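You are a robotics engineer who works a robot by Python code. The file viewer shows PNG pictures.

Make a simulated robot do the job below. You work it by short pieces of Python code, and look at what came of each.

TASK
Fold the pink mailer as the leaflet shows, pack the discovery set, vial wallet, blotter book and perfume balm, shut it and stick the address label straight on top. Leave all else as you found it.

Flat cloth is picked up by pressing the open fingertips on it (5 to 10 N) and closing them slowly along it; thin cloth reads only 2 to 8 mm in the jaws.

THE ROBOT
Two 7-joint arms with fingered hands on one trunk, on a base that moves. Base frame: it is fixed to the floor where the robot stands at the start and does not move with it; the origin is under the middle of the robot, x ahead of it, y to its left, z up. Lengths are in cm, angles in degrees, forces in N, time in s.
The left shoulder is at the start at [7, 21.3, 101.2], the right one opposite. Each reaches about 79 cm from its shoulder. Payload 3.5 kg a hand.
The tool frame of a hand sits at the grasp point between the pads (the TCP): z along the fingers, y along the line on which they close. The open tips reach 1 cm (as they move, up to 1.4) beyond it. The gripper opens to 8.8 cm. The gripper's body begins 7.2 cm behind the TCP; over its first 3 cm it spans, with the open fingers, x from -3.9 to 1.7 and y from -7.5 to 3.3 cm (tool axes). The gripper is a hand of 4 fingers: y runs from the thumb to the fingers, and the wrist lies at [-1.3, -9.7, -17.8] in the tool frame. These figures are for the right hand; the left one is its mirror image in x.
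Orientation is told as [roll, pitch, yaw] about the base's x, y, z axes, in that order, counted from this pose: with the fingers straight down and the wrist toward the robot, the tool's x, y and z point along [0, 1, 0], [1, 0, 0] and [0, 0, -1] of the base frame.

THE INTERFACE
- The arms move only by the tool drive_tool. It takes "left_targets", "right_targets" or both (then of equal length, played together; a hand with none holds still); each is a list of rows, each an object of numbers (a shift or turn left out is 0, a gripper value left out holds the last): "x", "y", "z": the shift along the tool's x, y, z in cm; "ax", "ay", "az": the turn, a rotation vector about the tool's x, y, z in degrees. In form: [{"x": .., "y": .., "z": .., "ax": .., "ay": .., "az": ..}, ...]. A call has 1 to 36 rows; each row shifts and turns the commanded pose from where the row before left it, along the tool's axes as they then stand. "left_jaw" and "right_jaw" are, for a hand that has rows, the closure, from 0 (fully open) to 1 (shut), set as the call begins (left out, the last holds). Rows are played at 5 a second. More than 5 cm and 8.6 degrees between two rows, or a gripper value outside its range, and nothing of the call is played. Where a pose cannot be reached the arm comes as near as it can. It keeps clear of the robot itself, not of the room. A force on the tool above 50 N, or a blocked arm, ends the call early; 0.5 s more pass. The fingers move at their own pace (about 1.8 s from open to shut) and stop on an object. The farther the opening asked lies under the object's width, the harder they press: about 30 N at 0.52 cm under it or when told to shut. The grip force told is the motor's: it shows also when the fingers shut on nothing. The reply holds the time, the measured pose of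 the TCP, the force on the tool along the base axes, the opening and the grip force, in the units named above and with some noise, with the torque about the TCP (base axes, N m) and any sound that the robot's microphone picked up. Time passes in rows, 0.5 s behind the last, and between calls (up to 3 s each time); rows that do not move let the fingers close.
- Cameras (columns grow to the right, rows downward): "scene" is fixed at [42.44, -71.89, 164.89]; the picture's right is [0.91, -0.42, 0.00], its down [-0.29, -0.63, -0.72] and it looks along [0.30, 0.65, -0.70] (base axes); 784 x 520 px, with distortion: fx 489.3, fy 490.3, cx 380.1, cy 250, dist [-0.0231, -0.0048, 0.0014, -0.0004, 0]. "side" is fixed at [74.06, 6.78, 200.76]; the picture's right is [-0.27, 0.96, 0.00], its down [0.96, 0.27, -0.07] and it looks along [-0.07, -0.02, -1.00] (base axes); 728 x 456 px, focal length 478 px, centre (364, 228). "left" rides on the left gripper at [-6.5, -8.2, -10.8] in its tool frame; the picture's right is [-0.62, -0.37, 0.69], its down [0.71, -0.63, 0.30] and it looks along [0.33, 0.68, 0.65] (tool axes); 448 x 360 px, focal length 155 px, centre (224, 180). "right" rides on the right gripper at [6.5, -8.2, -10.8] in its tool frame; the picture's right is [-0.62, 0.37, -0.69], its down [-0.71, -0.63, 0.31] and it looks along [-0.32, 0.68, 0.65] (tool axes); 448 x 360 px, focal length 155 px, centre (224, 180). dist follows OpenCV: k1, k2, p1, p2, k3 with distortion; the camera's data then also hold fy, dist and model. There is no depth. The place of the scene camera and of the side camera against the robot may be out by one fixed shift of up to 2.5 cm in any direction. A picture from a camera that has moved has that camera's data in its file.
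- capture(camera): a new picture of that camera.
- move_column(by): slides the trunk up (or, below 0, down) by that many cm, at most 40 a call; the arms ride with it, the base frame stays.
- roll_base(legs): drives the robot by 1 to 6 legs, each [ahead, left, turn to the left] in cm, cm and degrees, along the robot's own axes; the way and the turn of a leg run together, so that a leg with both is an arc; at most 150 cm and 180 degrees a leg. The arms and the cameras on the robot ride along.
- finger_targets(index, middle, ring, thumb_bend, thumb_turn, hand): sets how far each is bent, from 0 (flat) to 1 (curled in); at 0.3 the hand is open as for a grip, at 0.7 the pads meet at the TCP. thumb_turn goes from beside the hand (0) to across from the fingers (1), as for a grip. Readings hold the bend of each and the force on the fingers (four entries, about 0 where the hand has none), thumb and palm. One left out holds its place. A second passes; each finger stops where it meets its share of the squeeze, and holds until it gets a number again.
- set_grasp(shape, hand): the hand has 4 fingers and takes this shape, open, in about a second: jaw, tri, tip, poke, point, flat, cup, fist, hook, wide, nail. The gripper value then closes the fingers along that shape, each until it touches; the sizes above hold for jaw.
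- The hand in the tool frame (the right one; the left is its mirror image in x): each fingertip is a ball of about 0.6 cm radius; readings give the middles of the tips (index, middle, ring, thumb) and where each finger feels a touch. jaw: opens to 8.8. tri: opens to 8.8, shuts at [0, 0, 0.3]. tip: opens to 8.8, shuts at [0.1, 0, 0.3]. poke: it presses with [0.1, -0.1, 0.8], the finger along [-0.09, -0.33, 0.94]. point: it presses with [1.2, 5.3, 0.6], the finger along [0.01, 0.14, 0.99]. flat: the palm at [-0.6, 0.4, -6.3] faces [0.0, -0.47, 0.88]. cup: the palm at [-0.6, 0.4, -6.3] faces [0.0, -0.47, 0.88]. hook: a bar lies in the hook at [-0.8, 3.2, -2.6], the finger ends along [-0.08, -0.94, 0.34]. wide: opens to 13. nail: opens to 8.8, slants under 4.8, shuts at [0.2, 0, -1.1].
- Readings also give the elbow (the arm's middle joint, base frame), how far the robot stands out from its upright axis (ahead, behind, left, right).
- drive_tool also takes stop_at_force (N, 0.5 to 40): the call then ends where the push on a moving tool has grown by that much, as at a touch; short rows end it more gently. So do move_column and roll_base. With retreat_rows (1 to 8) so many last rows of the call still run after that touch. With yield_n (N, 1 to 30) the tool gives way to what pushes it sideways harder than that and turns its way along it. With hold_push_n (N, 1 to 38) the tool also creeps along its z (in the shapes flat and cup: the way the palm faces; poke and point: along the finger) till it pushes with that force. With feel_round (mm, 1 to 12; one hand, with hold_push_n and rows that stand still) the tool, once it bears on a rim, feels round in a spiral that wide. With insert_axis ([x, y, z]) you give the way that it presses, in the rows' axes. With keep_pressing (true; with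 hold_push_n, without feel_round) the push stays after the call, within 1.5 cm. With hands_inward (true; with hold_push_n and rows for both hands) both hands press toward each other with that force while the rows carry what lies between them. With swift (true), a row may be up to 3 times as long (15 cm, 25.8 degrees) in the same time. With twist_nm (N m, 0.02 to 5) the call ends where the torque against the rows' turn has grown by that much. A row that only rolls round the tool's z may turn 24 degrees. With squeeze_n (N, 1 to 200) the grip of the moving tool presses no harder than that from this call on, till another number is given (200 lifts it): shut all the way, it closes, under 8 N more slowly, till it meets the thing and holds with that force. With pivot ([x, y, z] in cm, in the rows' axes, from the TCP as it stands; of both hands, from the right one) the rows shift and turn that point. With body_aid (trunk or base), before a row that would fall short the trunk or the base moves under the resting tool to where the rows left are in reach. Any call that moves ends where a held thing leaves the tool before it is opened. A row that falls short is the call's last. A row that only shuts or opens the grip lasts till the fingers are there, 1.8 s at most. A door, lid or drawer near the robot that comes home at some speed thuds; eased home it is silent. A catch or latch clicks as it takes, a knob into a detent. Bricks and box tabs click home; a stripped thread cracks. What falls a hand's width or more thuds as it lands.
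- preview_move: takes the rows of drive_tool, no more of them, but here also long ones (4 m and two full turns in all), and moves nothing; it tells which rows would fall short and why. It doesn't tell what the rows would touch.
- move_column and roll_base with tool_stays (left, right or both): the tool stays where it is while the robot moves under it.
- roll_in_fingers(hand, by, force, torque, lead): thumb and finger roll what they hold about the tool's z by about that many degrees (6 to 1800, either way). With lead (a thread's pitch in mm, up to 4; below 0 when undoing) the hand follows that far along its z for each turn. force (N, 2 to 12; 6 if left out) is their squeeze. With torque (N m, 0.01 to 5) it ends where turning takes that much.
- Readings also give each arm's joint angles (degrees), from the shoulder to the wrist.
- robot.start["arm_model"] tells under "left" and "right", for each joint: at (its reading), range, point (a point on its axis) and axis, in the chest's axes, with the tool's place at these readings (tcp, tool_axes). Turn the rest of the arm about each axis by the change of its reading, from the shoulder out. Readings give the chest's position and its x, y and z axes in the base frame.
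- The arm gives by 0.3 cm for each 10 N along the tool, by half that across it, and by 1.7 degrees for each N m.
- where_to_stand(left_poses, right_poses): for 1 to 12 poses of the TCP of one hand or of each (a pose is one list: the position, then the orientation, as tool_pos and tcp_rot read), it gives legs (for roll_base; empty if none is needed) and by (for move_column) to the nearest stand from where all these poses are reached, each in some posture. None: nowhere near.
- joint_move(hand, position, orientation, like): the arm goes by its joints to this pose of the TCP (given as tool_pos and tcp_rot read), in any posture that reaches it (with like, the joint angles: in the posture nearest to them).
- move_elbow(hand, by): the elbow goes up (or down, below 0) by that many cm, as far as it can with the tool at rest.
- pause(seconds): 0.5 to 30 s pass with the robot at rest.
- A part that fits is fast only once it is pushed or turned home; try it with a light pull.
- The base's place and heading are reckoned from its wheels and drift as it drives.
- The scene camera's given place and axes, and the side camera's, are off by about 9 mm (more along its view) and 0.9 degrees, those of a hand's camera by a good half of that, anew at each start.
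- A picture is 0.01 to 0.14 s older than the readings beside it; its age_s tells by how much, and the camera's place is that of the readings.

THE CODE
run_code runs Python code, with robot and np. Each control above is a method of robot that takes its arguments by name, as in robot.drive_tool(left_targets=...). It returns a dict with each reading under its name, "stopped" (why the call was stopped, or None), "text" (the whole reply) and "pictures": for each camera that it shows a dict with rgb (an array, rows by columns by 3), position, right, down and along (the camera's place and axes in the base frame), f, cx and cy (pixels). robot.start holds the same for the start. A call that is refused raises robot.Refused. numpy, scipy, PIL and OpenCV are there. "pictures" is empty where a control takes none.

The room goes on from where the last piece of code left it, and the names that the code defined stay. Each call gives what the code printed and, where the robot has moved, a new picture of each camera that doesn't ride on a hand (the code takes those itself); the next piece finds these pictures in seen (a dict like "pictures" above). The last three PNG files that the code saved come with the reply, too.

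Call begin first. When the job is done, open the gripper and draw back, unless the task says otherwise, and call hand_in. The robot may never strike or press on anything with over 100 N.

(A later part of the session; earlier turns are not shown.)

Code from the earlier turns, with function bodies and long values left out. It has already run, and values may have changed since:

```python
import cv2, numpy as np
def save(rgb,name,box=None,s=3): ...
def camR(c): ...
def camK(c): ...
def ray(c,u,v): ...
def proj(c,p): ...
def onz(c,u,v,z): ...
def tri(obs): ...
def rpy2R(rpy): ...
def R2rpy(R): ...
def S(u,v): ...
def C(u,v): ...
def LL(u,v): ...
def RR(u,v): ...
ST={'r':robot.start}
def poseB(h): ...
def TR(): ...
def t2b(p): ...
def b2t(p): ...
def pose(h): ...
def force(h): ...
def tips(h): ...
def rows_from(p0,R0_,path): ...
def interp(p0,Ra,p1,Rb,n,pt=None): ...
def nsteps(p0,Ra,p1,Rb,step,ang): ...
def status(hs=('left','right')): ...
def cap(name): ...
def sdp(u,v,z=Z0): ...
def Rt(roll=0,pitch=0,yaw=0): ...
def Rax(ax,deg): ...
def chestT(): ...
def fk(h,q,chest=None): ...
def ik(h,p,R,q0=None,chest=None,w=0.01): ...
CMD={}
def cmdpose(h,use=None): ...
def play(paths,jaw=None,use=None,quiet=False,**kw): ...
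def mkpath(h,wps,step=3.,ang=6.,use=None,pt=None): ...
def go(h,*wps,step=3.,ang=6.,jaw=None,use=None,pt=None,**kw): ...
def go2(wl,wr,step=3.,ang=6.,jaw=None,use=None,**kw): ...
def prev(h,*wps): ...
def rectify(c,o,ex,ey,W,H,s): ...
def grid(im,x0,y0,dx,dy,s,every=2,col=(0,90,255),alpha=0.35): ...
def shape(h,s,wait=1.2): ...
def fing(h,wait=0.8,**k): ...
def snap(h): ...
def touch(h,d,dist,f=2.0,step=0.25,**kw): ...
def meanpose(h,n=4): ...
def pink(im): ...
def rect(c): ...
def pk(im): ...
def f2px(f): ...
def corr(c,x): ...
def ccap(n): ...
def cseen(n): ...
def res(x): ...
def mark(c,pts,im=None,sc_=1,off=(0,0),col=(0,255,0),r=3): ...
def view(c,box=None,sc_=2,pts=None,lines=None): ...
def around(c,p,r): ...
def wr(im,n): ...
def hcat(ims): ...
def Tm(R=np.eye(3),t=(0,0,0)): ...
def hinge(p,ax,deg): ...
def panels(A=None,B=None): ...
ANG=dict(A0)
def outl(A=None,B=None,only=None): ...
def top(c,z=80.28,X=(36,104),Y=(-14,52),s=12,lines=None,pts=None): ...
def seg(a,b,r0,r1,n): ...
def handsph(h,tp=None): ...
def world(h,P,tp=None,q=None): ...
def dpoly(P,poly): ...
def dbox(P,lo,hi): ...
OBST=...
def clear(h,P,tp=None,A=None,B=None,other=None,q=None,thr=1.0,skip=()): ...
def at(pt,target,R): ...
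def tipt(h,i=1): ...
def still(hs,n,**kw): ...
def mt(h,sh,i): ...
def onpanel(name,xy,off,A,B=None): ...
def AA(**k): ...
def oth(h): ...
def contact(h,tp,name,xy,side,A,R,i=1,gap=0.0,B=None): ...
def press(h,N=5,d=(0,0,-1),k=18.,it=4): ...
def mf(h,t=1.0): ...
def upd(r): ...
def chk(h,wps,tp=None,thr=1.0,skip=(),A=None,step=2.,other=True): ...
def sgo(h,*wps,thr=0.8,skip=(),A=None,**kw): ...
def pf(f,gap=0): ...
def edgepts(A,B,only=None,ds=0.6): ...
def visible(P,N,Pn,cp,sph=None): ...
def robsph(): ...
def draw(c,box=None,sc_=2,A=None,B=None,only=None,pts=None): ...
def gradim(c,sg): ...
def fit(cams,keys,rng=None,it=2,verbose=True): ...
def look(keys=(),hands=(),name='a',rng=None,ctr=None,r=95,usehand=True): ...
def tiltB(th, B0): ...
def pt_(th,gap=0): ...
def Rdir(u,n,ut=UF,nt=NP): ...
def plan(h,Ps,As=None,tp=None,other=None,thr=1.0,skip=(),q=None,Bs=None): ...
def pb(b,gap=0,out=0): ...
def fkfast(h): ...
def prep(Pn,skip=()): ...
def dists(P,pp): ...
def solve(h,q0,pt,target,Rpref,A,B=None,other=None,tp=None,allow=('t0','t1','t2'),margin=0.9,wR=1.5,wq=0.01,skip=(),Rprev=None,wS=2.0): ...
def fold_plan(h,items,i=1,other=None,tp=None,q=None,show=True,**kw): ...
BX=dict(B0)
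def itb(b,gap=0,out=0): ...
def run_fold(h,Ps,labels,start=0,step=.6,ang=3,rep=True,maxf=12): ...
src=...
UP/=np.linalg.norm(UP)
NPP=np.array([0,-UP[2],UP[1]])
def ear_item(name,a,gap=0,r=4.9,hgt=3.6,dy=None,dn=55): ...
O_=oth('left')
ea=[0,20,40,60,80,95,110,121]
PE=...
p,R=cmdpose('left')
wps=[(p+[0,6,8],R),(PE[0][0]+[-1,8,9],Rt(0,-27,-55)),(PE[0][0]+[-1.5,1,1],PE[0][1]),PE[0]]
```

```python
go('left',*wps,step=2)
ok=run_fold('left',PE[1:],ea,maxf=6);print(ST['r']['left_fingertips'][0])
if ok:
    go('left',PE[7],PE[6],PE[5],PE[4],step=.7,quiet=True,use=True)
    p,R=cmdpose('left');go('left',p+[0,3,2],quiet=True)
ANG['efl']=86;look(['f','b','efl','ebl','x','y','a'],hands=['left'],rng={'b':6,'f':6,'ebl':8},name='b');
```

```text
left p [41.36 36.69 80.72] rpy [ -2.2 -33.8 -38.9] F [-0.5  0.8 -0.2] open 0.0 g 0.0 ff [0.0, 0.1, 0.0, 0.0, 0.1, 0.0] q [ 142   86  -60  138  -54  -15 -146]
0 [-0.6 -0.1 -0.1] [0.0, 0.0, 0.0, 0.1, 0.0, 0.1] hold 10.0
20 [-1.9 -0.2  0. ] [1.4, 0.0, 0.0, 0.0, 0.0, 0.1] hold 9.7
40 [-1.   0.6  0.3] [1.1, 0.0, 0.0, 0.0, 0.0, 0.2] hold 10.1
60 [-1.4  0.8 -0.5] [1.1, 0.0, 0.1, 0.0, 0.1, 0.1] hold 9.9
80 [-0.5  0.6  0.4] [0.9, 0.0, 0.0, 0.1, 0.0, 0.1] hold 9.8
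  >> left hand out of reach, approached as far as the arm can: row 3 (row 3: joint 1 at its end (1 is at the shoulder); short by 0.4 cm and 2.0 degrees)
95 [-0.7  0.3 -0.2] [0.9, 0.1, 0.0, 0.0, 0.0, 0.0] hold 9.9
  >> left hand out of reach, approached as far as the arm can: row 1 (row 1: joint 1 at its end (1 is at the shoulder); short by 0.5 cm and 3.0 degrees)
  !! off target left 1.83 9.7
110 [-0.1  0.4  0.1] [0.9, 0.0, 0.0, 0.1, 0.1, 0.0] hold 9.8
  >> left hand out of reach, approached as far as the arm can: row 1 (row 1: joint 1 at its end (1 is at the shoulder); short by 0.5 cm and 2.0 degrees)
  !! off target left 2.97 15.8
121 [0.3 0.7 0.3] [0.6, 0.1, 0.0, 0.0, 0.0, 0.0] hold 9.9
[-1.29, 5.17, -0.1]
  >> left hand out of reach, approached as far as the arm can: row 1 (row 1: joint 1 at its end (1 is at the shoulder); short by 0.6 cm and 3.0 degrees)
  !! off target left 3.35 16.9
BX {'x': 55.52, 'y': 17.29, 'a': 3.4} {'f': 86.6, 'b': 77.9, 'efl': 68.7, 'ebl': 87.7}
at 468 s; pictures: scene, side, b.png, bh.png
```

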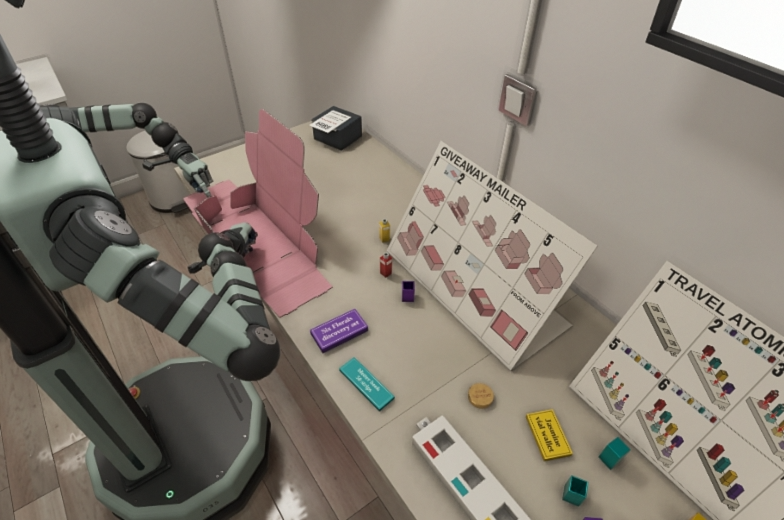

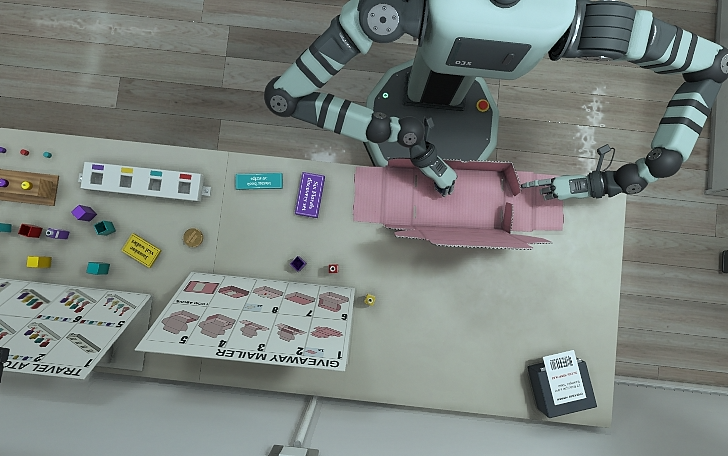

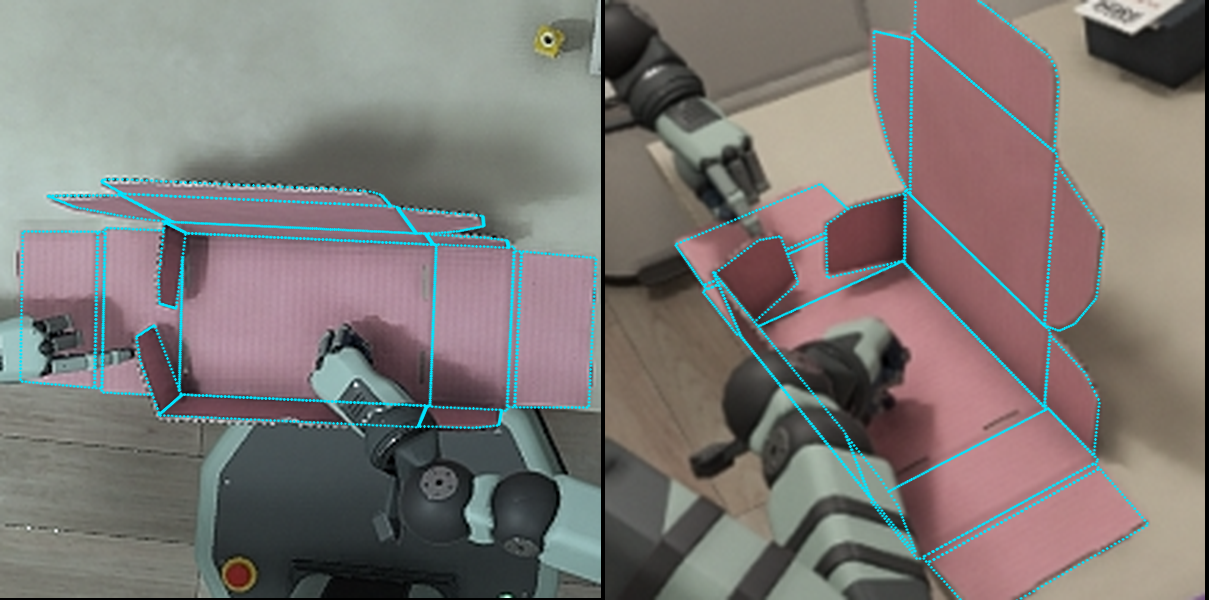

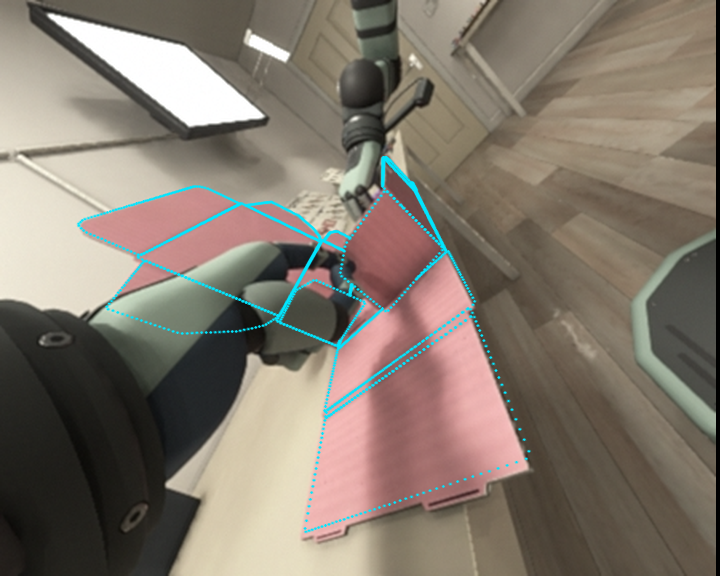

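```python
status(['left']);print(b2t(ST['r']['left_elbow']))
CMD.pop('left',None)
p,R=pose('left');go('left',(p+[3,3,2],Rt(0,-27,-68)))
r=upd(robot.move_elbow(hand='left',by=10));status(['left']);print(b2t(r['left_elbow']))
```

```text
left p [51.81 36.99 83.69] rpy [  0.4 -27.  -77.6] F [-0.2  0.7  0.3] open 8.09 g 0.0 ff [0.0, 0.1, 0.1, 0.0, 0.0, 0.1] q [ 162  110    5  118   49  -30 -142]
[ 25.07  64.15 103.07]
left p [54.99 39.93 85.7 ] rpy [ -0.1 -27.1 -68.3] F [-0.2 -0.4  0.7] open 8.09 g 0.1 ff [0.1, 0.0, 0.1, 0.0, 0.1, 0.0] q [ 152  106   15  117   40  -30 -133]
  >> left hand out of reach, approached as far as the arm can: row 1
left p [55.02 39.9  85.71] rpy [  0.  -27.1 -68.4] F [ 0.5 -0.4 -1. ] open 8.09 g 0.0 ff [0.1, 0.0, 0.0, 0.1, 0.1, 0.1] q [  75   92   76  117   16  -33 -126]
[ 26.55  65.67 112.16]
at 472 s; pictures: scene, side
```

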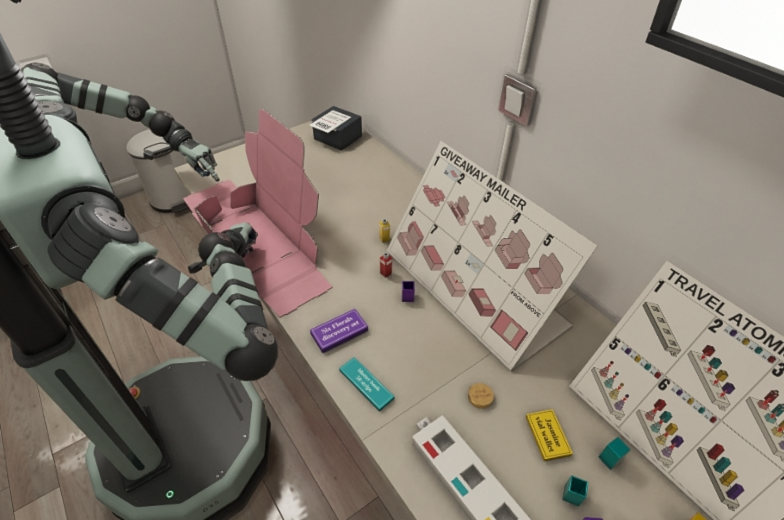

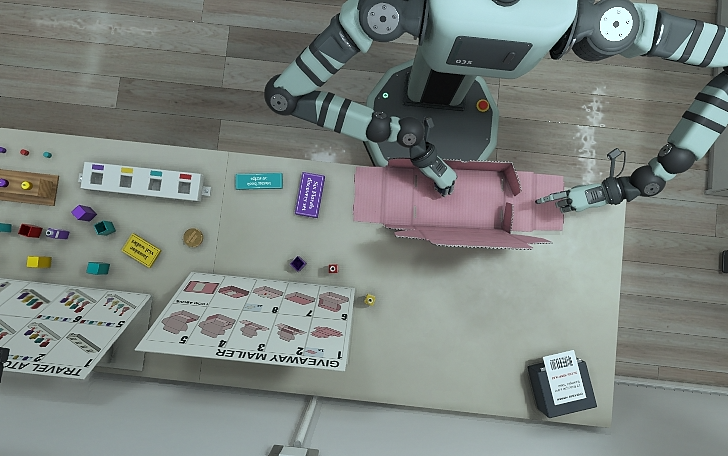

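```python
src=r'''
def pvok(h,Ps,verbose=True):
    p,R=cmdpose(h);path=mkpath(h,Ps,step=4,ang=8)
    if len(path)>36: path=[(np.array(a),b) for a,b in Ps]
    t=robot.preview_move(**{h+'_targets':rows_from(p,R,path)})['text'].split('\n')[0]
    ok=t.startswith('every row')
    if not ok and verbose: print('PREVIEW',t[:300])
    return ok
def run_fold(h,Ps,labels,step=.6,ang=3,maxf=12,every=1):
    if not pvok(h,Ps): return False
    f0=mf(h,1.0);o='left' if h=='right' else 'right'
    for k,(P_,l) in enumerate(zip(Ps,labels)):
        r=go(h,P_,step=step,ang=ang,quiet=True,use=True)
        f=mf(h,.5)-f0
        if k%every==0: print(l,f.round(1),ST['r'][h+'_finger forces'],'other',round(float(np.linalg.norm(force(o))),1))
        if np.linalg.norm(f)>maxf: print('TOO HIGH');return False
        if r['stopped'] or h not in CMD: return False
    return True
def elbow(h,by):
    r=upd(robot.move_elbow(hand=h,by=by));print(h,np.round(r[h+'_joint angles']),b2t(r[h+'_elbow']))
'''
open('h16.py','w').write(src); exec(src)
elbow('left',13)
ea=[70,85,100,112,121]
PE=fold_plan('left',[ear_item('efl',69,gap=2,dy=15)]+[ear_item('efl',a,dy=np.interp(a,[70,121],[15,-5])) for a in ea],i=0,allow=('t0',),other=O_,wR=4,wS=1,margin=0.7,q=ST['r']['left_joint angles'],show=False)
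sgo('left',PE[0],thr=.5)
ok=run_fold('left',PE[1:],ea,maxf=6)
if ok:
    go('left',PE[4],PE[3],PE[2],PE[1],PE[0],step=.7,use=True)
ANG['efl']=86;look(['f','b','efl','ebl','x','y','a'],hands=['left'],rng={'b':6,'f':6,'ebl':8},name='b');
```

```text
>> left hand out of reach, approached as far as the arm can: row 1
left [  18.   93.  131.  118.   12.  -33. -125.] [ 26.83  65.66 113.02]
left p [49.76 37.68 81.45] rpy [ -0.3 -27.3 -71.8] F [-0.8  0.5 -0.1] open 8.09 g 0.0 ff [0.0, 0.1, 0.0, 0.0, 0.0, 0.0] q [  13   93  123  122    6  -30 -134]
70 [-0.2  0.   0.2] [0.1, 0.0, 0.0, 0.1, 0.0, 0.0] other 9.7
85 [0.  0.1 0.2] [0.5, 0.1, 0.0, 0.1, 0.0, 0.1] other 9.4
100 [-0.4  0.6 -0.4] [0.5, 0.1, 0.0, 0.0, 0.1, 0.0] other 9.5
112 [-0.   1.1 -0.2] [0.9, 0.1, 0.0, 0.1, 0.0, 0.0] other 9.6
121 [-0.3  0.7 -0.2] [0.8, 0.0, 0.1, 0.1, 0.1, 0.0] other 9.6
left p [49.8  37.69 81.5 ] rpy [ -0.1 -27.  -71.7] F [ 0.7  0.3 -0.9] open 8.06 g 0.0 ff [0.0, 0.0, 0.0, 0.0, 0.0, 0.0] q [  23   92  114  122    8  -30 -134]
BX {'x': 55.52, 'y': 17.33, 'a': 3.6} {'f': 84.8, 'b': 78.3, 'efl': 84.7, 'ebl': 86.4}
at 488 s; pictures: scene, side, b.png, bh.png
```

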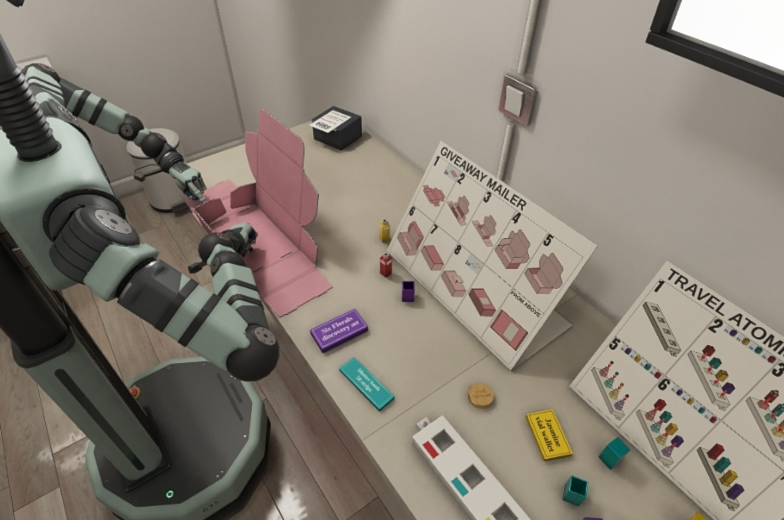

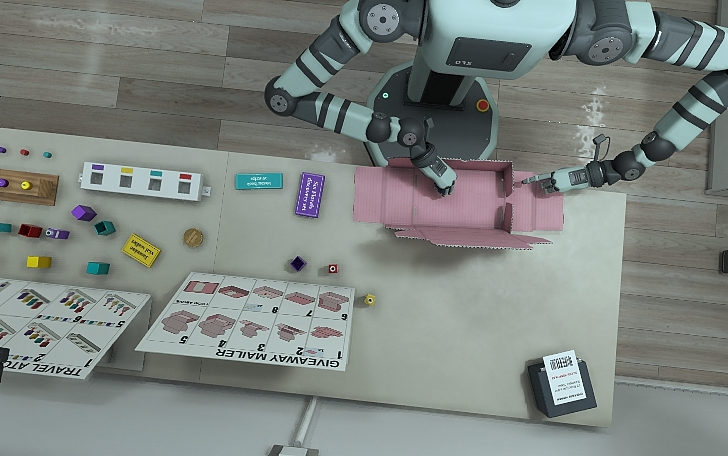

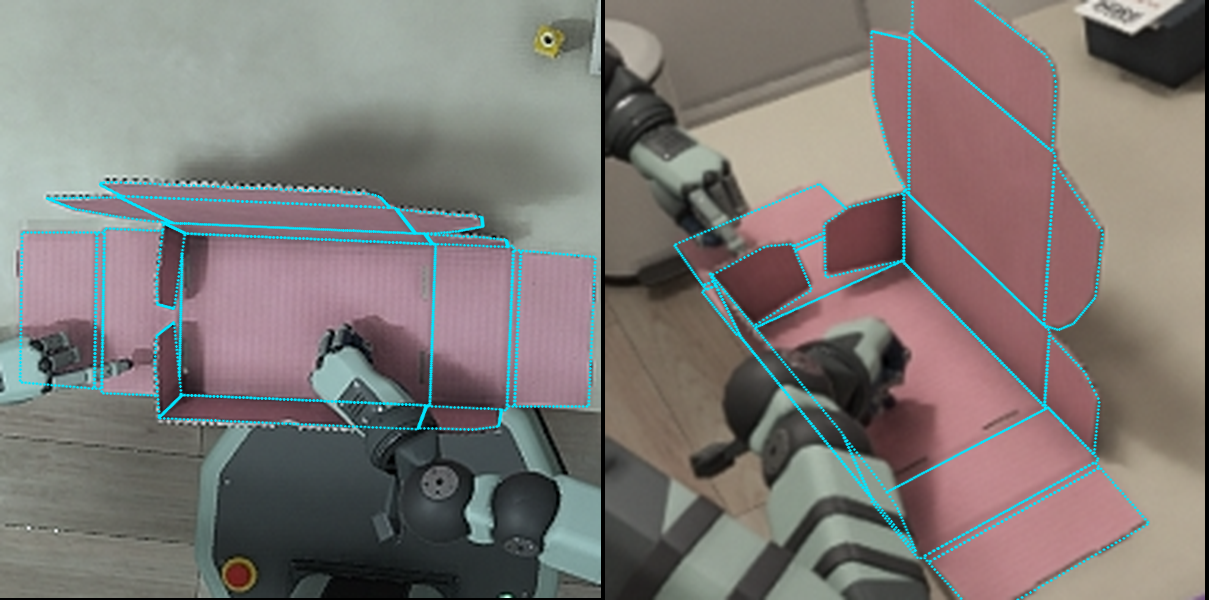

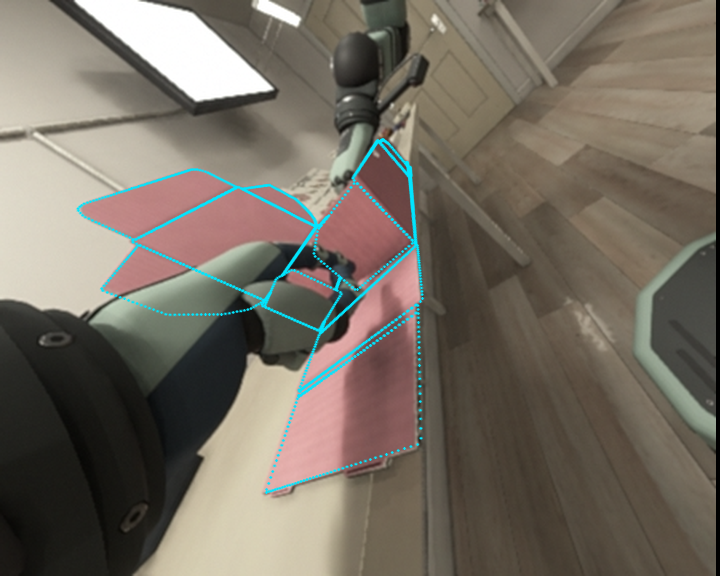

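```python
p,R=cmdpose('left');go('left',(p+[2,4,10],Rt(0,-15,-70)),quiet=True)
p,R=cmdpose('right',True);go('right',p+[0.5,0,2],p+[2,0,11],use=True,quiet=True,step=1)
upd(robot.move_column(by=7,tool_stays='both'));CMD.clear()
go('right',([52,-12,95],Rt(0,-20,70)))
shape('left','poke',.5);shape('right','point',1.5)
H=fold_plan('left',[([56.5,18,80.9],Rt(0,-3,-65),AA())],i=0,allow=('t0',),wR=3,q=ST['r']['left_joint angles'],margin=0.8)[0]
sgo('left',(H[0]+[-1,3,12],H[1]),(H[0]+[0,0,.6],H[1]),thr=0.2)
touch('left',[0,0,-1],1.2,f=2,step=.15);CMD['left']=pose('left');press('left',10)
look(['x','y','a']);
O_=oth('right');ea=[0,20,40,60,80,95,110,121]
PE=fold_plan('right',[ear_item('ebr',0,gap=1.5,r=9.5),ear_item('ebr',0,gap=1.5)]+[ear_item('ebr',a) for a in ea],i=0,allow=('t0',),other=O_,wR=4,wS=1,margin=0.7,q=ST['r']['right_joint angles'])
```

```text
>> right hand out of reach, approached as far as the arm can: row 13 (row 13: joint 4 at its end (1 is at the shoulder); short by 0.8 cm and 0.0 degrees)
right p [ 51.96 -12.17  95.12] rpy [  0.  -20.2  69.9] F [ 0.4  0.3 -0.2] open 0.01 g 0.1 ff [0.0, 0.0, 0.0, 0.1, 0.1, 0.1] q [  40  100  116  124   22  -33 -125]
0 [56.5 18.  80.9] rpy [  0  -3 -65] q [  47   42  106  113   43   27 -112] e0.0 base[t0 0.0] table[t0 0.3]
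left p [56.66 18.13 81.95] rpy [  0.  -3. -65.] F [-0.2  0.1 -0.7] open 0.0 g 0.0 ff [0.1, 0.0, 0.0, 0.0, 0.0, 0.0] q [  45   42  110  115   47   28 -112]
STOPPED: stopped in row 7 (left hand): the force on the tool changed by as much as was asked; the commanded pose now li
left press 8.0
BX {'x': 55.52, 'y': 17.29, 'a': 3.4} {'f': 84.8, 'b': 78.3, 'efl': 84.7, 'ebl': 86.4}
0 [67.3 -3.1 83.2] rpy [ -4 -20 111] q [  71   24   50   24    0  -89 -135] e0.0 
1 [67.   1.5 83.2] rpy [ -3 -22 113] q [  71   20   51   24    1  -88 -133] e0.0 
2 [65.6  1.4 83.5] rpy [ -1 -24 114] q [  72   21   50   29    1  -88 -133] e0.0 ebr[t0 -0.0]
3 [63.9  1.4 83.9] rpy [  0 -27 110] q [  74   29   52   43    1  -81 -132] e0.0 ebr[t0 0.0]
4 [62.3  1.9 84.2] rpy [  0 -27 105] q [  77   37   53   59    2  -70 -131] e0.0 ebr[t0 -0.0]
5 [61.   2.9 84.5] rpy [  0 -27  99] q [  78   44   54   72    2  -59 -130] e0.0 ebr[t0 0.0]
6 [60.1  4.4 84.6] rpy [  0 -27  94] q [  78   49   55   82    1  -49 -128] e0.0 ebr[t0 -0.0]
7 [59.8  5.7 84.7] rpy [  0 -27  89] q [  78   51   56   87    0  -42 -126] e0.0 ebr[t0 0.0]
8 [59.8  7.  84.7] rpy [  0 -27  85] q [  76   52   57   92   -2  -35 -125] e0.0 ebr[t0 -0.0]
9 [60.   7.9 84.6] rpy [  0 -27  82] q [  75   53   58   95   -3  -30 -124] e0.0 ebr[t0 0.0]
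at 510 s; pictures: scene, side, a.png
```

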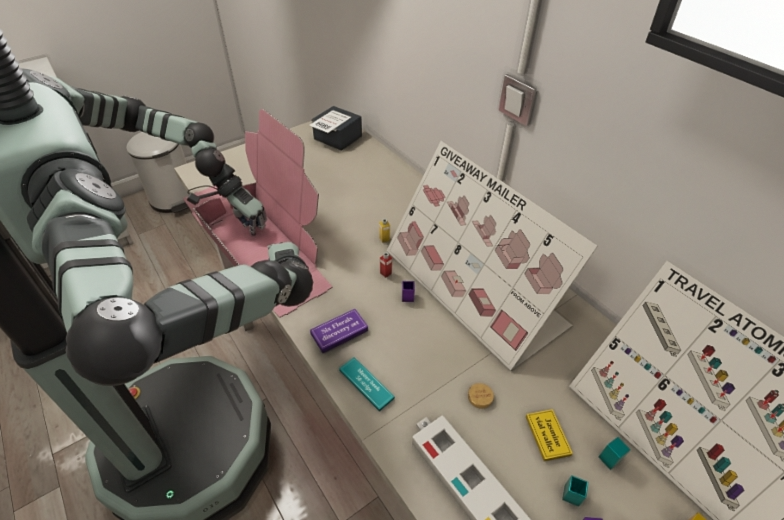

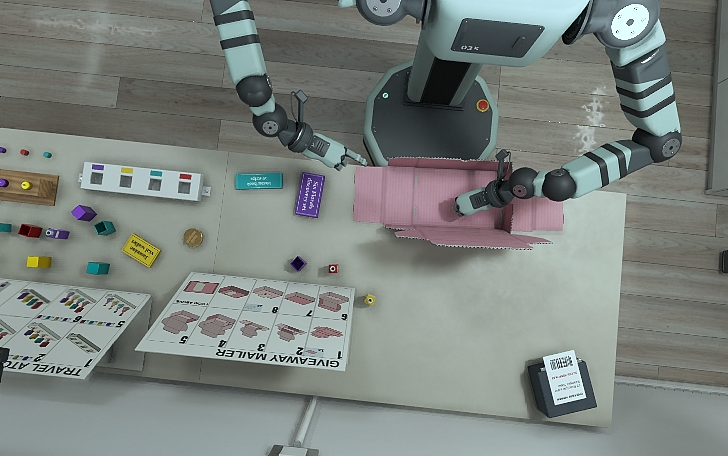

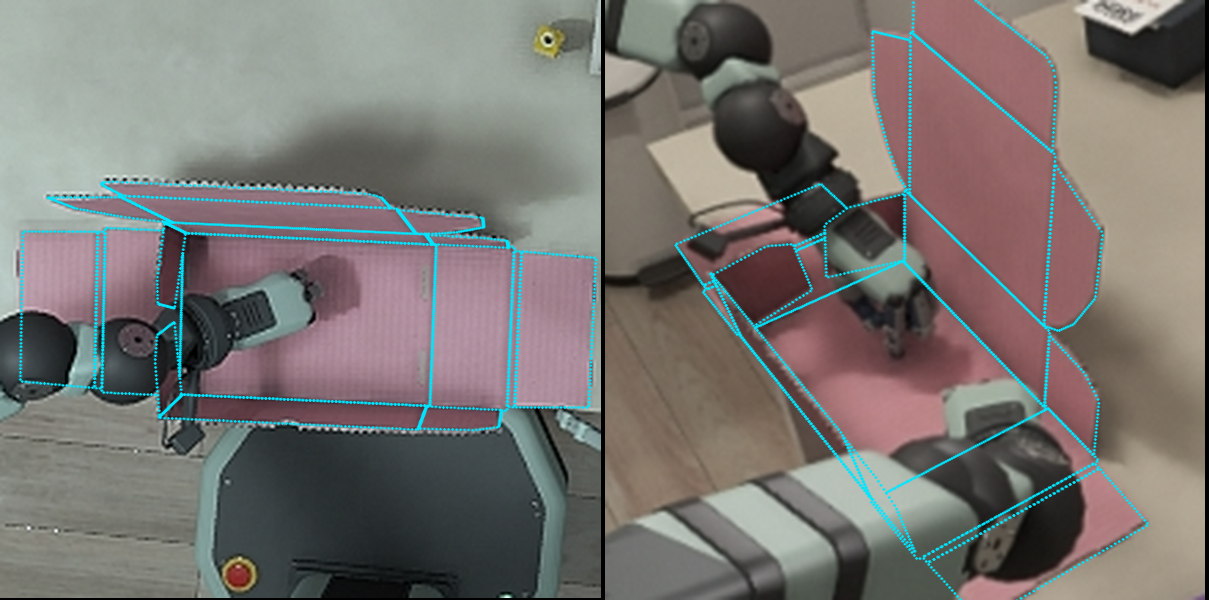

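```python
PE=fold_plan('right',[ear_item('efr',0,gap=2,dy=35)]+[ear_item('efr',a,dy=np.interp(a,[0,60,122],[35,20,-5])) for a in ea],i=0,allow=('t0',),other=O_,wR=4,wS=1,margin=0.7,q=ST['r']['right_joint angles'])
wps=[(PE[0][0]+[-1,-6,9],PE[0][1]),(PE[0][0]+[-1.5,-1,1],PE[0][1]),PE[0]]
assert pvok('right',wps+PE[1:])
sgo('right',*wps,step=2)
ok=run_fold('right',PE[1:],ea,maxf=6,every=2)
if ok:
    go('right',PE[7],PE[6],PE[5],PE[4],step=.7,quiet=True,use=True)
    p,R=cmdpose('right');go('right',p+[0,-3,2])
ANG['efr']=85;look(['f','efr','x','y','a'],hands=['right'],rng={'b':6,'f':6},name='b');
```

```text
0 [45.8  0.2 83.5] rpy [  0 -27  58] q [  14   85   96  124  -17  -13 -144] e0.0 
1 [47.8  0.4 83.7] rpy [  0 -27  58] q [  16   83   97  123  -14  -13 -141] e0.0 efr[t0 -0.0]
2 [49.5  0.5 83.8] rpy [  0 -27  63] q [  21   82  100  119   -6  -16 -139] e0.0 efr[t0 -0.0]
3 [51.1  1.2 84. ] rpy [  0 -27  68] q [  26   78  102  115    3  -20 -139] e0.0 efr[t0 0.0]
4 [52.3  2.4 84.1] rpy [  0 -27  73] q [  31   74  103  112   11  -22 -140] e0.0 efr[t0 -0.0]
5 [53.   4.  84.2] rpy [  0 -27  81] q [  38   69  103  106   21  -27 -142] e0.0 efr[t0 -0.0]
6 [53.2  5.3 84.2] rpy [  0 -27  87] q [  43   64  102  102   28  -30 -145] e0.0 efr[t0 0.0]
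7 [53.   6.6 84.2] rpy [  0 -27  93] q [  48   59  100   98   34  -33 -148] e0.0 efr[t0 0.0]
8 [52.7  7.4 84.2] rpy [  0 -27  97] q [  51   56   98   95   38  -35 -151] e0.0 efr[t0 -0.0]
right p [44.46 -4.39 81.2 ] rpy [  0.1 -27.2  58.3] F [ 0.4 -0.6  0.1] open 0.01 g 0.1 ff [0.0, 0.0, 0.0, 0.0, 0.0, 0.0] q [  32   85   75  124  -20  -13 -143]
0 [ 0.3 -0.3  0.4] [0.0, 0.1, 0.0, 0.0, 0.0, 0.1] other 10.2
40 [-0.5 -0.6  0.5] [1.1, 0.0, 0.0, 0.1, 0.0, 0.1] other 5.3
80 [-0.  -0.9 -0.3] [0.8, 0.0, 0.0, 0.1, 0.1, 0.0] other 7.0
110 [-0.  -1.   0.5] [0.8, 0.0, 0.0, 0.1, 0.0, 0.0] other 6.4
right p [52.08 -5.32 83.83] rpy [  0.  -27.1  72.7] F [-0.3  0.1  0.2] open 8.06 g 0.1 ff [0.0, 0.1, 0.0, 0.1, 0.1, 0.1] q [  47   80   87  113    7  -27 -136]
BX {'x': 55.56, 'y': 17.49, 'a': 3.7} {'f': 83.6, 'b': 78.3, 'efl': 84.7, 'efr': 81.7, 'ebl': 86.4}
at 532 s; pictures: scene, side, b.png, bh.png
```

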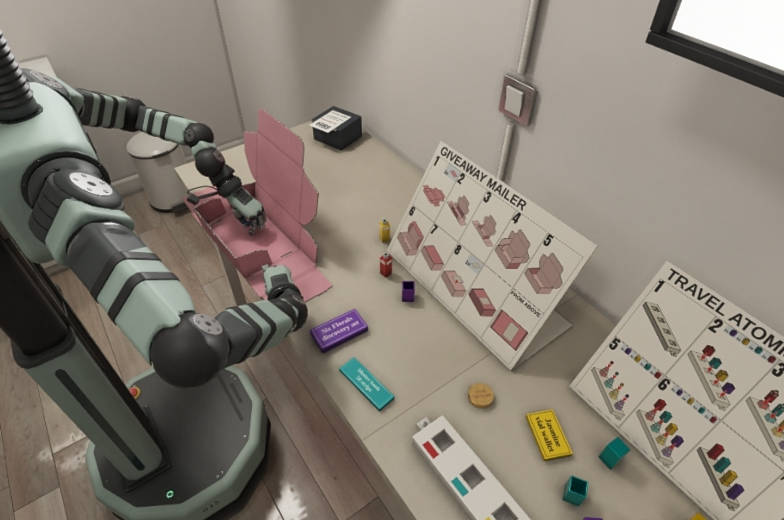

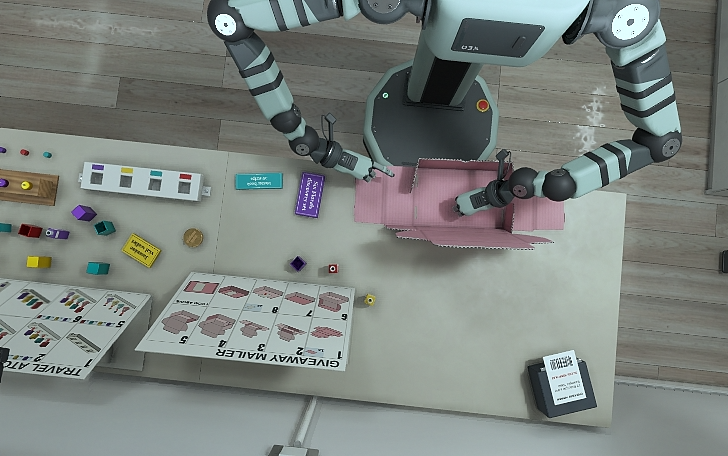

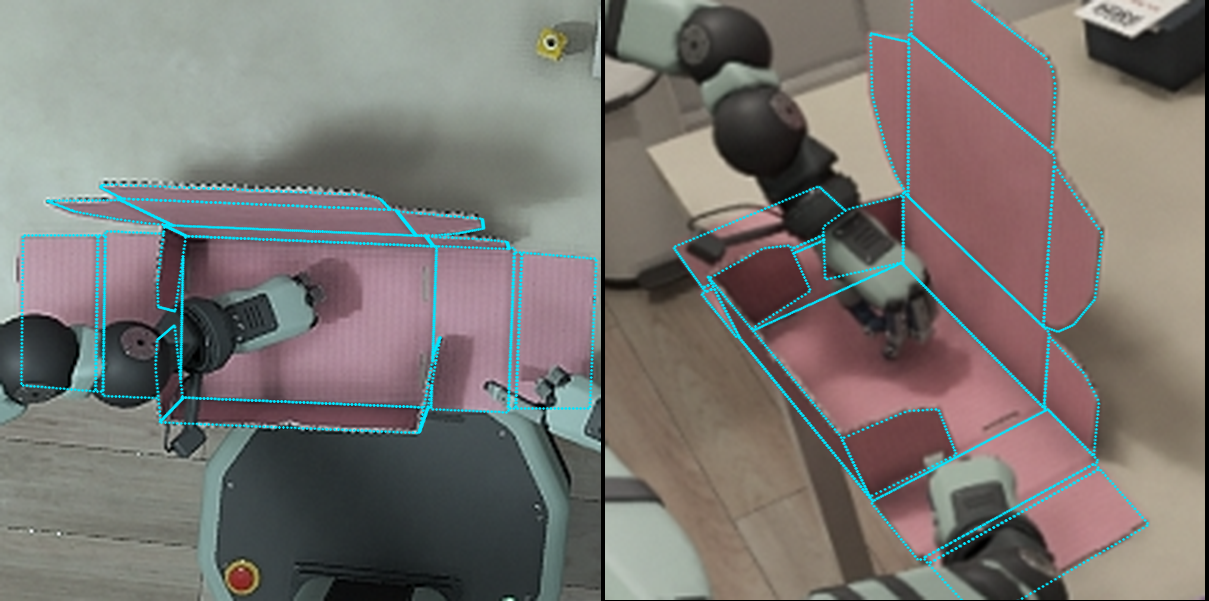

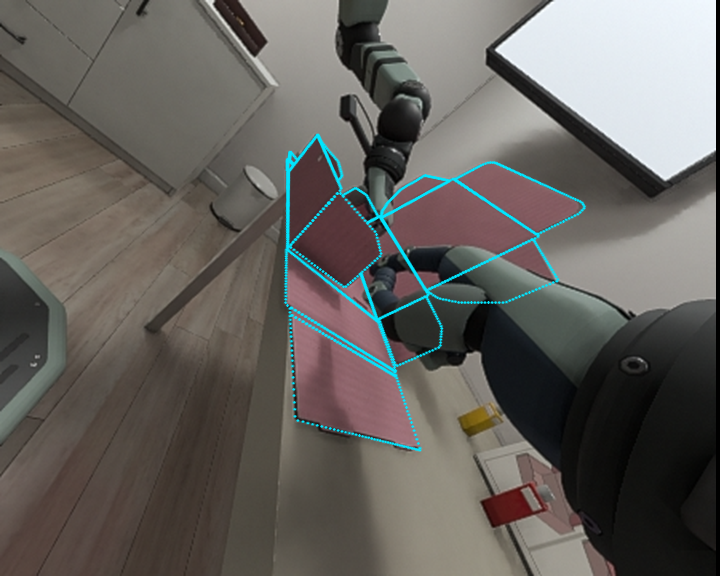

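```python
P2=fold_plan('right',[ear_item('efr',a,dy=np.interp(a,[0,60,122],[35,20,-5])) for a in (80,100,115,126)],i=0,allow=('t0',),other=O_,wR=4,wS=1,margin=0.7,q=ST['r']['right_joint angles'],show=False)
go('right',*P2,step=.6,quiet=True);upd(robot.pause(seconds=1));go('right',*P2[::-1][1:],PE[4],step=.7,quiet=True,use=True)
ANG['efr']=86
p,R=cmdpose('right');go('right',p+[0,-4,2],quiet=True)
ea=[0,20,40,60,80,95,110,123]
PE=fold_plan('right',[ear_item('ebr',0,gap=1.5,r=9.3,dy=-8),ear_item('ebr',0,gap=1.5,dy=-12)]+[ear_item('ebr',a,dy=np.interp(a,[0,60,122],[-12,-3,12])) for a in ea],i=0,allow=('t0',),other=O_,wR=4,wS=1,margin=0.7,q=ST['r']['right_joint angles'])
wps=[(PE[0][0]+[-5,-1,3],Rt(0,-27,90)),PE[0],PE[1]]
print(chk('right',wps,thr=2.5,skip=('ebr','ir','or','sr','table','dr','efr')),pvok('right',wps+PE[2:]))
```

```text
0 [67.5 -2.6 83.2] rpy [  0 -26 101] q [  67   26   59   24    2  -88 -130] e0.0 
1 [67.2  1.8 83.2] rpy [ -1 -24 104] q [  73   27   55   39    3  -77 -131] e0.0 
2 [65.7  1.7 83.5] rpy [  0 -27 106] q [  72   28   56   39    3  -80 -131] e0.0 ebr[t0 0.0 f0 0.3]
3 [64.   1.6 83.9] rpy [  0 -27 103] q [  75   35   56   53    3  -72 -131] e0.0 ebr[t0 -0.0]
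4 [62.4  2.1 84.2] rpy [  0 -27 100] q [  77   41   56   65    3  -64 -131] e0.0 ebr[t0 -0.0]
5 [61.1  3.2 84.5] rpy [  0 -27  97] q [  78   45   56   74    3  -56 -130] e0.0 ebr[t0 -0.0]
6 [60.2  4.6 84.6] rpy [  0 -27  92] q [  77   49   57   83    2  -47 -128] e0.0 ebr[t0 0.0]
7 [59.9  5.9 84.7] rpy [  0 -27  89] q [  76   51   58   88    1  -41 -127] e0.0 ebr[t0 0.0]
8 [59.9  7.2 84.7] rpy [  0 -27  85] q [  75   52   59   92    0  -35 -125] e0.0 ebr[t0 0.0]
9 [60.1  8.3 84.6] rpy [  0 -27  82] q [  74   52   60   94   -2  -30 -124] e0.0 ebr[t0 -0.0]
  near [69.51 -6.95 80.91] red[palm 1.1 wrist 2.1]
  near [69.5  -5.48 80.99] red[palm 1.2 wrist 1.3]
  near [69.5  -4.01 81.06] red[wrist 1.0 palm 1.3]
  near [69.49 -2.54 81.14] red[wrist 1.2 palm 1.6]
4 True
at 542 s; pictures: scene, side
```

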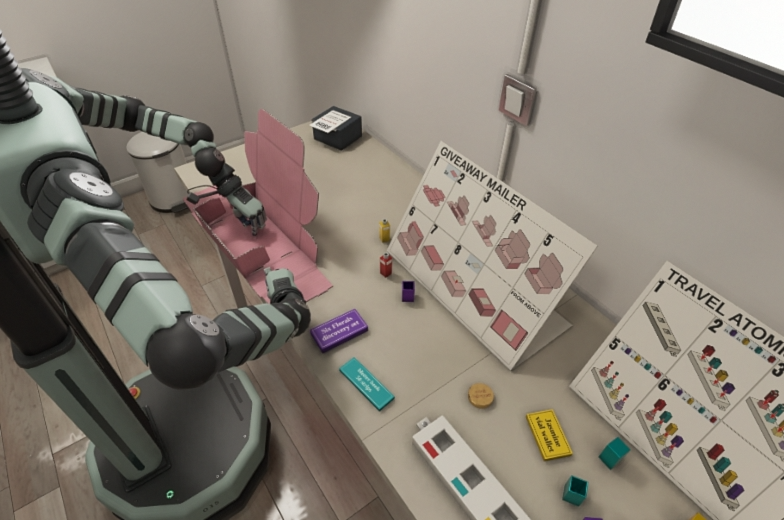

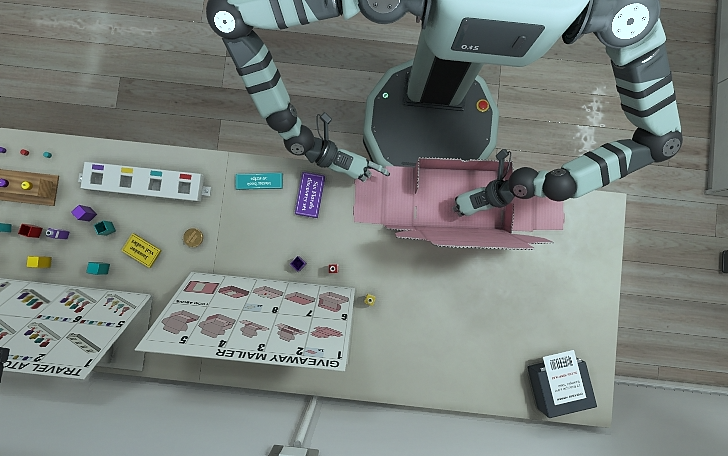

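```python
OBST['red']=([73.8,-15.5,80],[79.7,-9.5,88]);OBST['yellow']=([80.5,-5.7,80],[86.7,0.3,88]);OBST['cap']=([73,-25,80],[79.2,-18.8,85])
press('left',10);print(ST['r']['left_fingertips'][0])
look(['x','y','a','efr','f'],rng={'efr':8,'f':4});O_=oth('right')
PE=fold_plan('right',[ear_item('ebr',0,gap=1.0,r=8.8,dy=-3,dn=63),ear_item('ebr',0,gap=1.0,dy=-8,dn=63)]+[ear_item('ebr',a,dy=np.interp(a,[0,60,122],[-8,-3,12]),dn=np.interp(a,[0,80],[63,55])) for a in ea],i=0,allow=('t0',),other=O_,wR=4,wS=1,margin=0.7,q=ST['r']['right_joint angles'])
wps=[(PE[0][0]+[-5,-1,3],Rt(0,-22,88)),PE[0],PE[1]]
print(chk('right',wps,thr=1,skip=('ir','or','sr','table')),pvok('right',wps+PE[2:]))
```

```text
left press 10.2
[-0.24, 0.22, 0.16]
BX {'x': 55.6, 'y': 17.45, 'a': 3.7} {'f': 84.0, 'b': 78.3, 'efl': 84.7, 'efr': 94.5, 'ebl': 86.4}
0 [67.  -2.2 83.3] rpy [  0 -19  97] q [  78   37   57   52   16  -66 -138] e0.0 
1 [66.7  1.7 83.3] rpy [ -1 -18 101] q [  80   33   56   54   17  -64 -138] e0.0 
2 [65.7  1.6 83.5] rpy [  0 -18 107] q [  81   29   51   49   16  -70 -140] e0.0 ebr[t0 -0.0 f0 0.3]
3 [64.1  1.6 83.9] rpy [  0 -21 101] q [  80   38   56   63   15  -62 -137] e0.0 ebr[t0 0.0]
4 [62.5  2.1 84.2] rpy [  0 -23  99] q [  79   43   59   70   14  -57 -136] e0.0 ebr[t0 -0.0]
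5 [61.1  3.1 84.5] rpy [  0 -25  97] q [  78   46   61   76   13  -53 -135] e0.0 ebr[t0 -0.0]
6 [60.2  4.6 84.6] rpy [  0 -27  92] q [  75   50   64   83    9  -47 -132] e0.0 ebr[t0 0.0]
7 [59.9  5.8 84.7] rpy [  0 -27  89] q [  73   52   65   88    7  -41 -130] e0.0 ebr[t0 0.0]
8 [59.9  7.1 84.7] rpy [  0 -27  85] q [  71   53   67   92    6  -35 -128] e0.0 ebr[t0 0.0]
9 [60.2  8.2 84.6] rpy [  0 -27  82] q [  70   54   68   94    4  -30 -127] e0.0 ebr[t0 -0.0]
  near [68.77 -4.26 81.69] ebr[t0 0.8]
  near [68.8  -2.93 81.72] ebr[t0 0.8 f0 0.9]
2 True
at 542 s; pictures: scene, side, a.png
```

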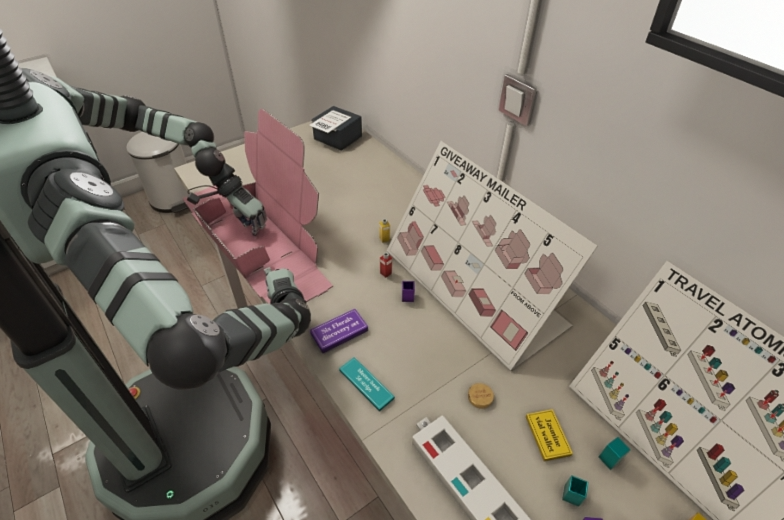

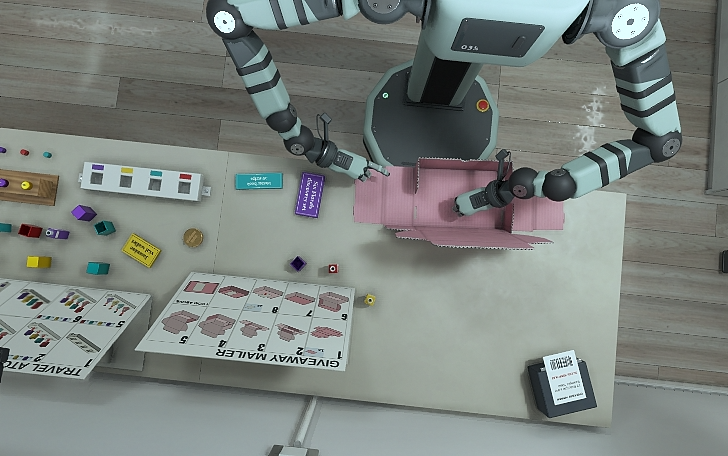

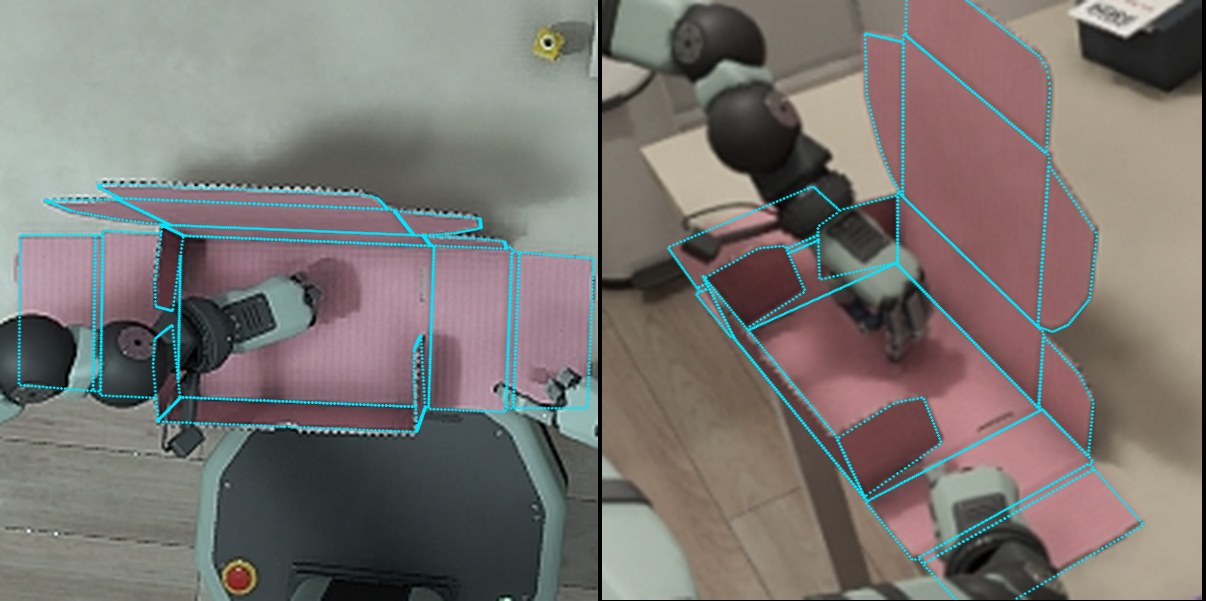

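```python
go('right',*wps,step=1.5)
ok=run_fold('right',PE[2:],ea,maxf=6,every=2)
if ok:
    go('right',PE[8],PE[7],PE[6],PE[5],step=.7,quiet=True,use=True)
    p,R=cmdpose('right');go('right',p+[-2,-3,3])
ANG['ebr']=85;look(['b','ebr','efr','x','y','a'],hands=['right'],rng={'b':6,'efr':8},name='b');
```

```text
right p [68.8  -2.94 81.73] rpy [ -0.7 -18.6 100.7] F [0.  0.7 0.1] open 8.08 g 0.0 ff [0.1, 0.0, 0.0, 0.0, 0.0, 0.0] q [  77   34   66   52   34  -62 -152]
0 [ 0.2  0.  -0.2] [0.2, 0.0, 0.0, 0.1, 0.1, 0.0] other 6.3
40 [ 1.4 -0.8 -0.8] [1.6, 0.0, 0.1, 0.0, 0.0, 0.1] other 4.2
80 [ 0.4 -0.9 -0.4] [0.9, 0.1, 0.1, 0.0, 0.0, 0.0] other 4.2
110 [ 0.2 -1.3 -0.1] [0.9, 0.0, 0.0, 0.1, 0.0, 0.0] other 4.0
right p [60.81 -4.34 85.38] rpy [  0.1 -24.9  96.6] F [0.5 0.5 0.3] open 0.01 g 0.0 ff [0.0, 0.0, 0.0, 0.1, 0.0, 0.0] q [  77   57   72   84   30  -52 -145]
BX {'x': 55.4, 'y': 17.57, 'a': 3.1} {'f': 84.0, 'b': 81.5, 'efl': 84.7, 'efr': 100.4, 'ebl': 86.4, 'ebr': 89.7}
at 565 s; pictures: scene, side, b.png, bh.png
```

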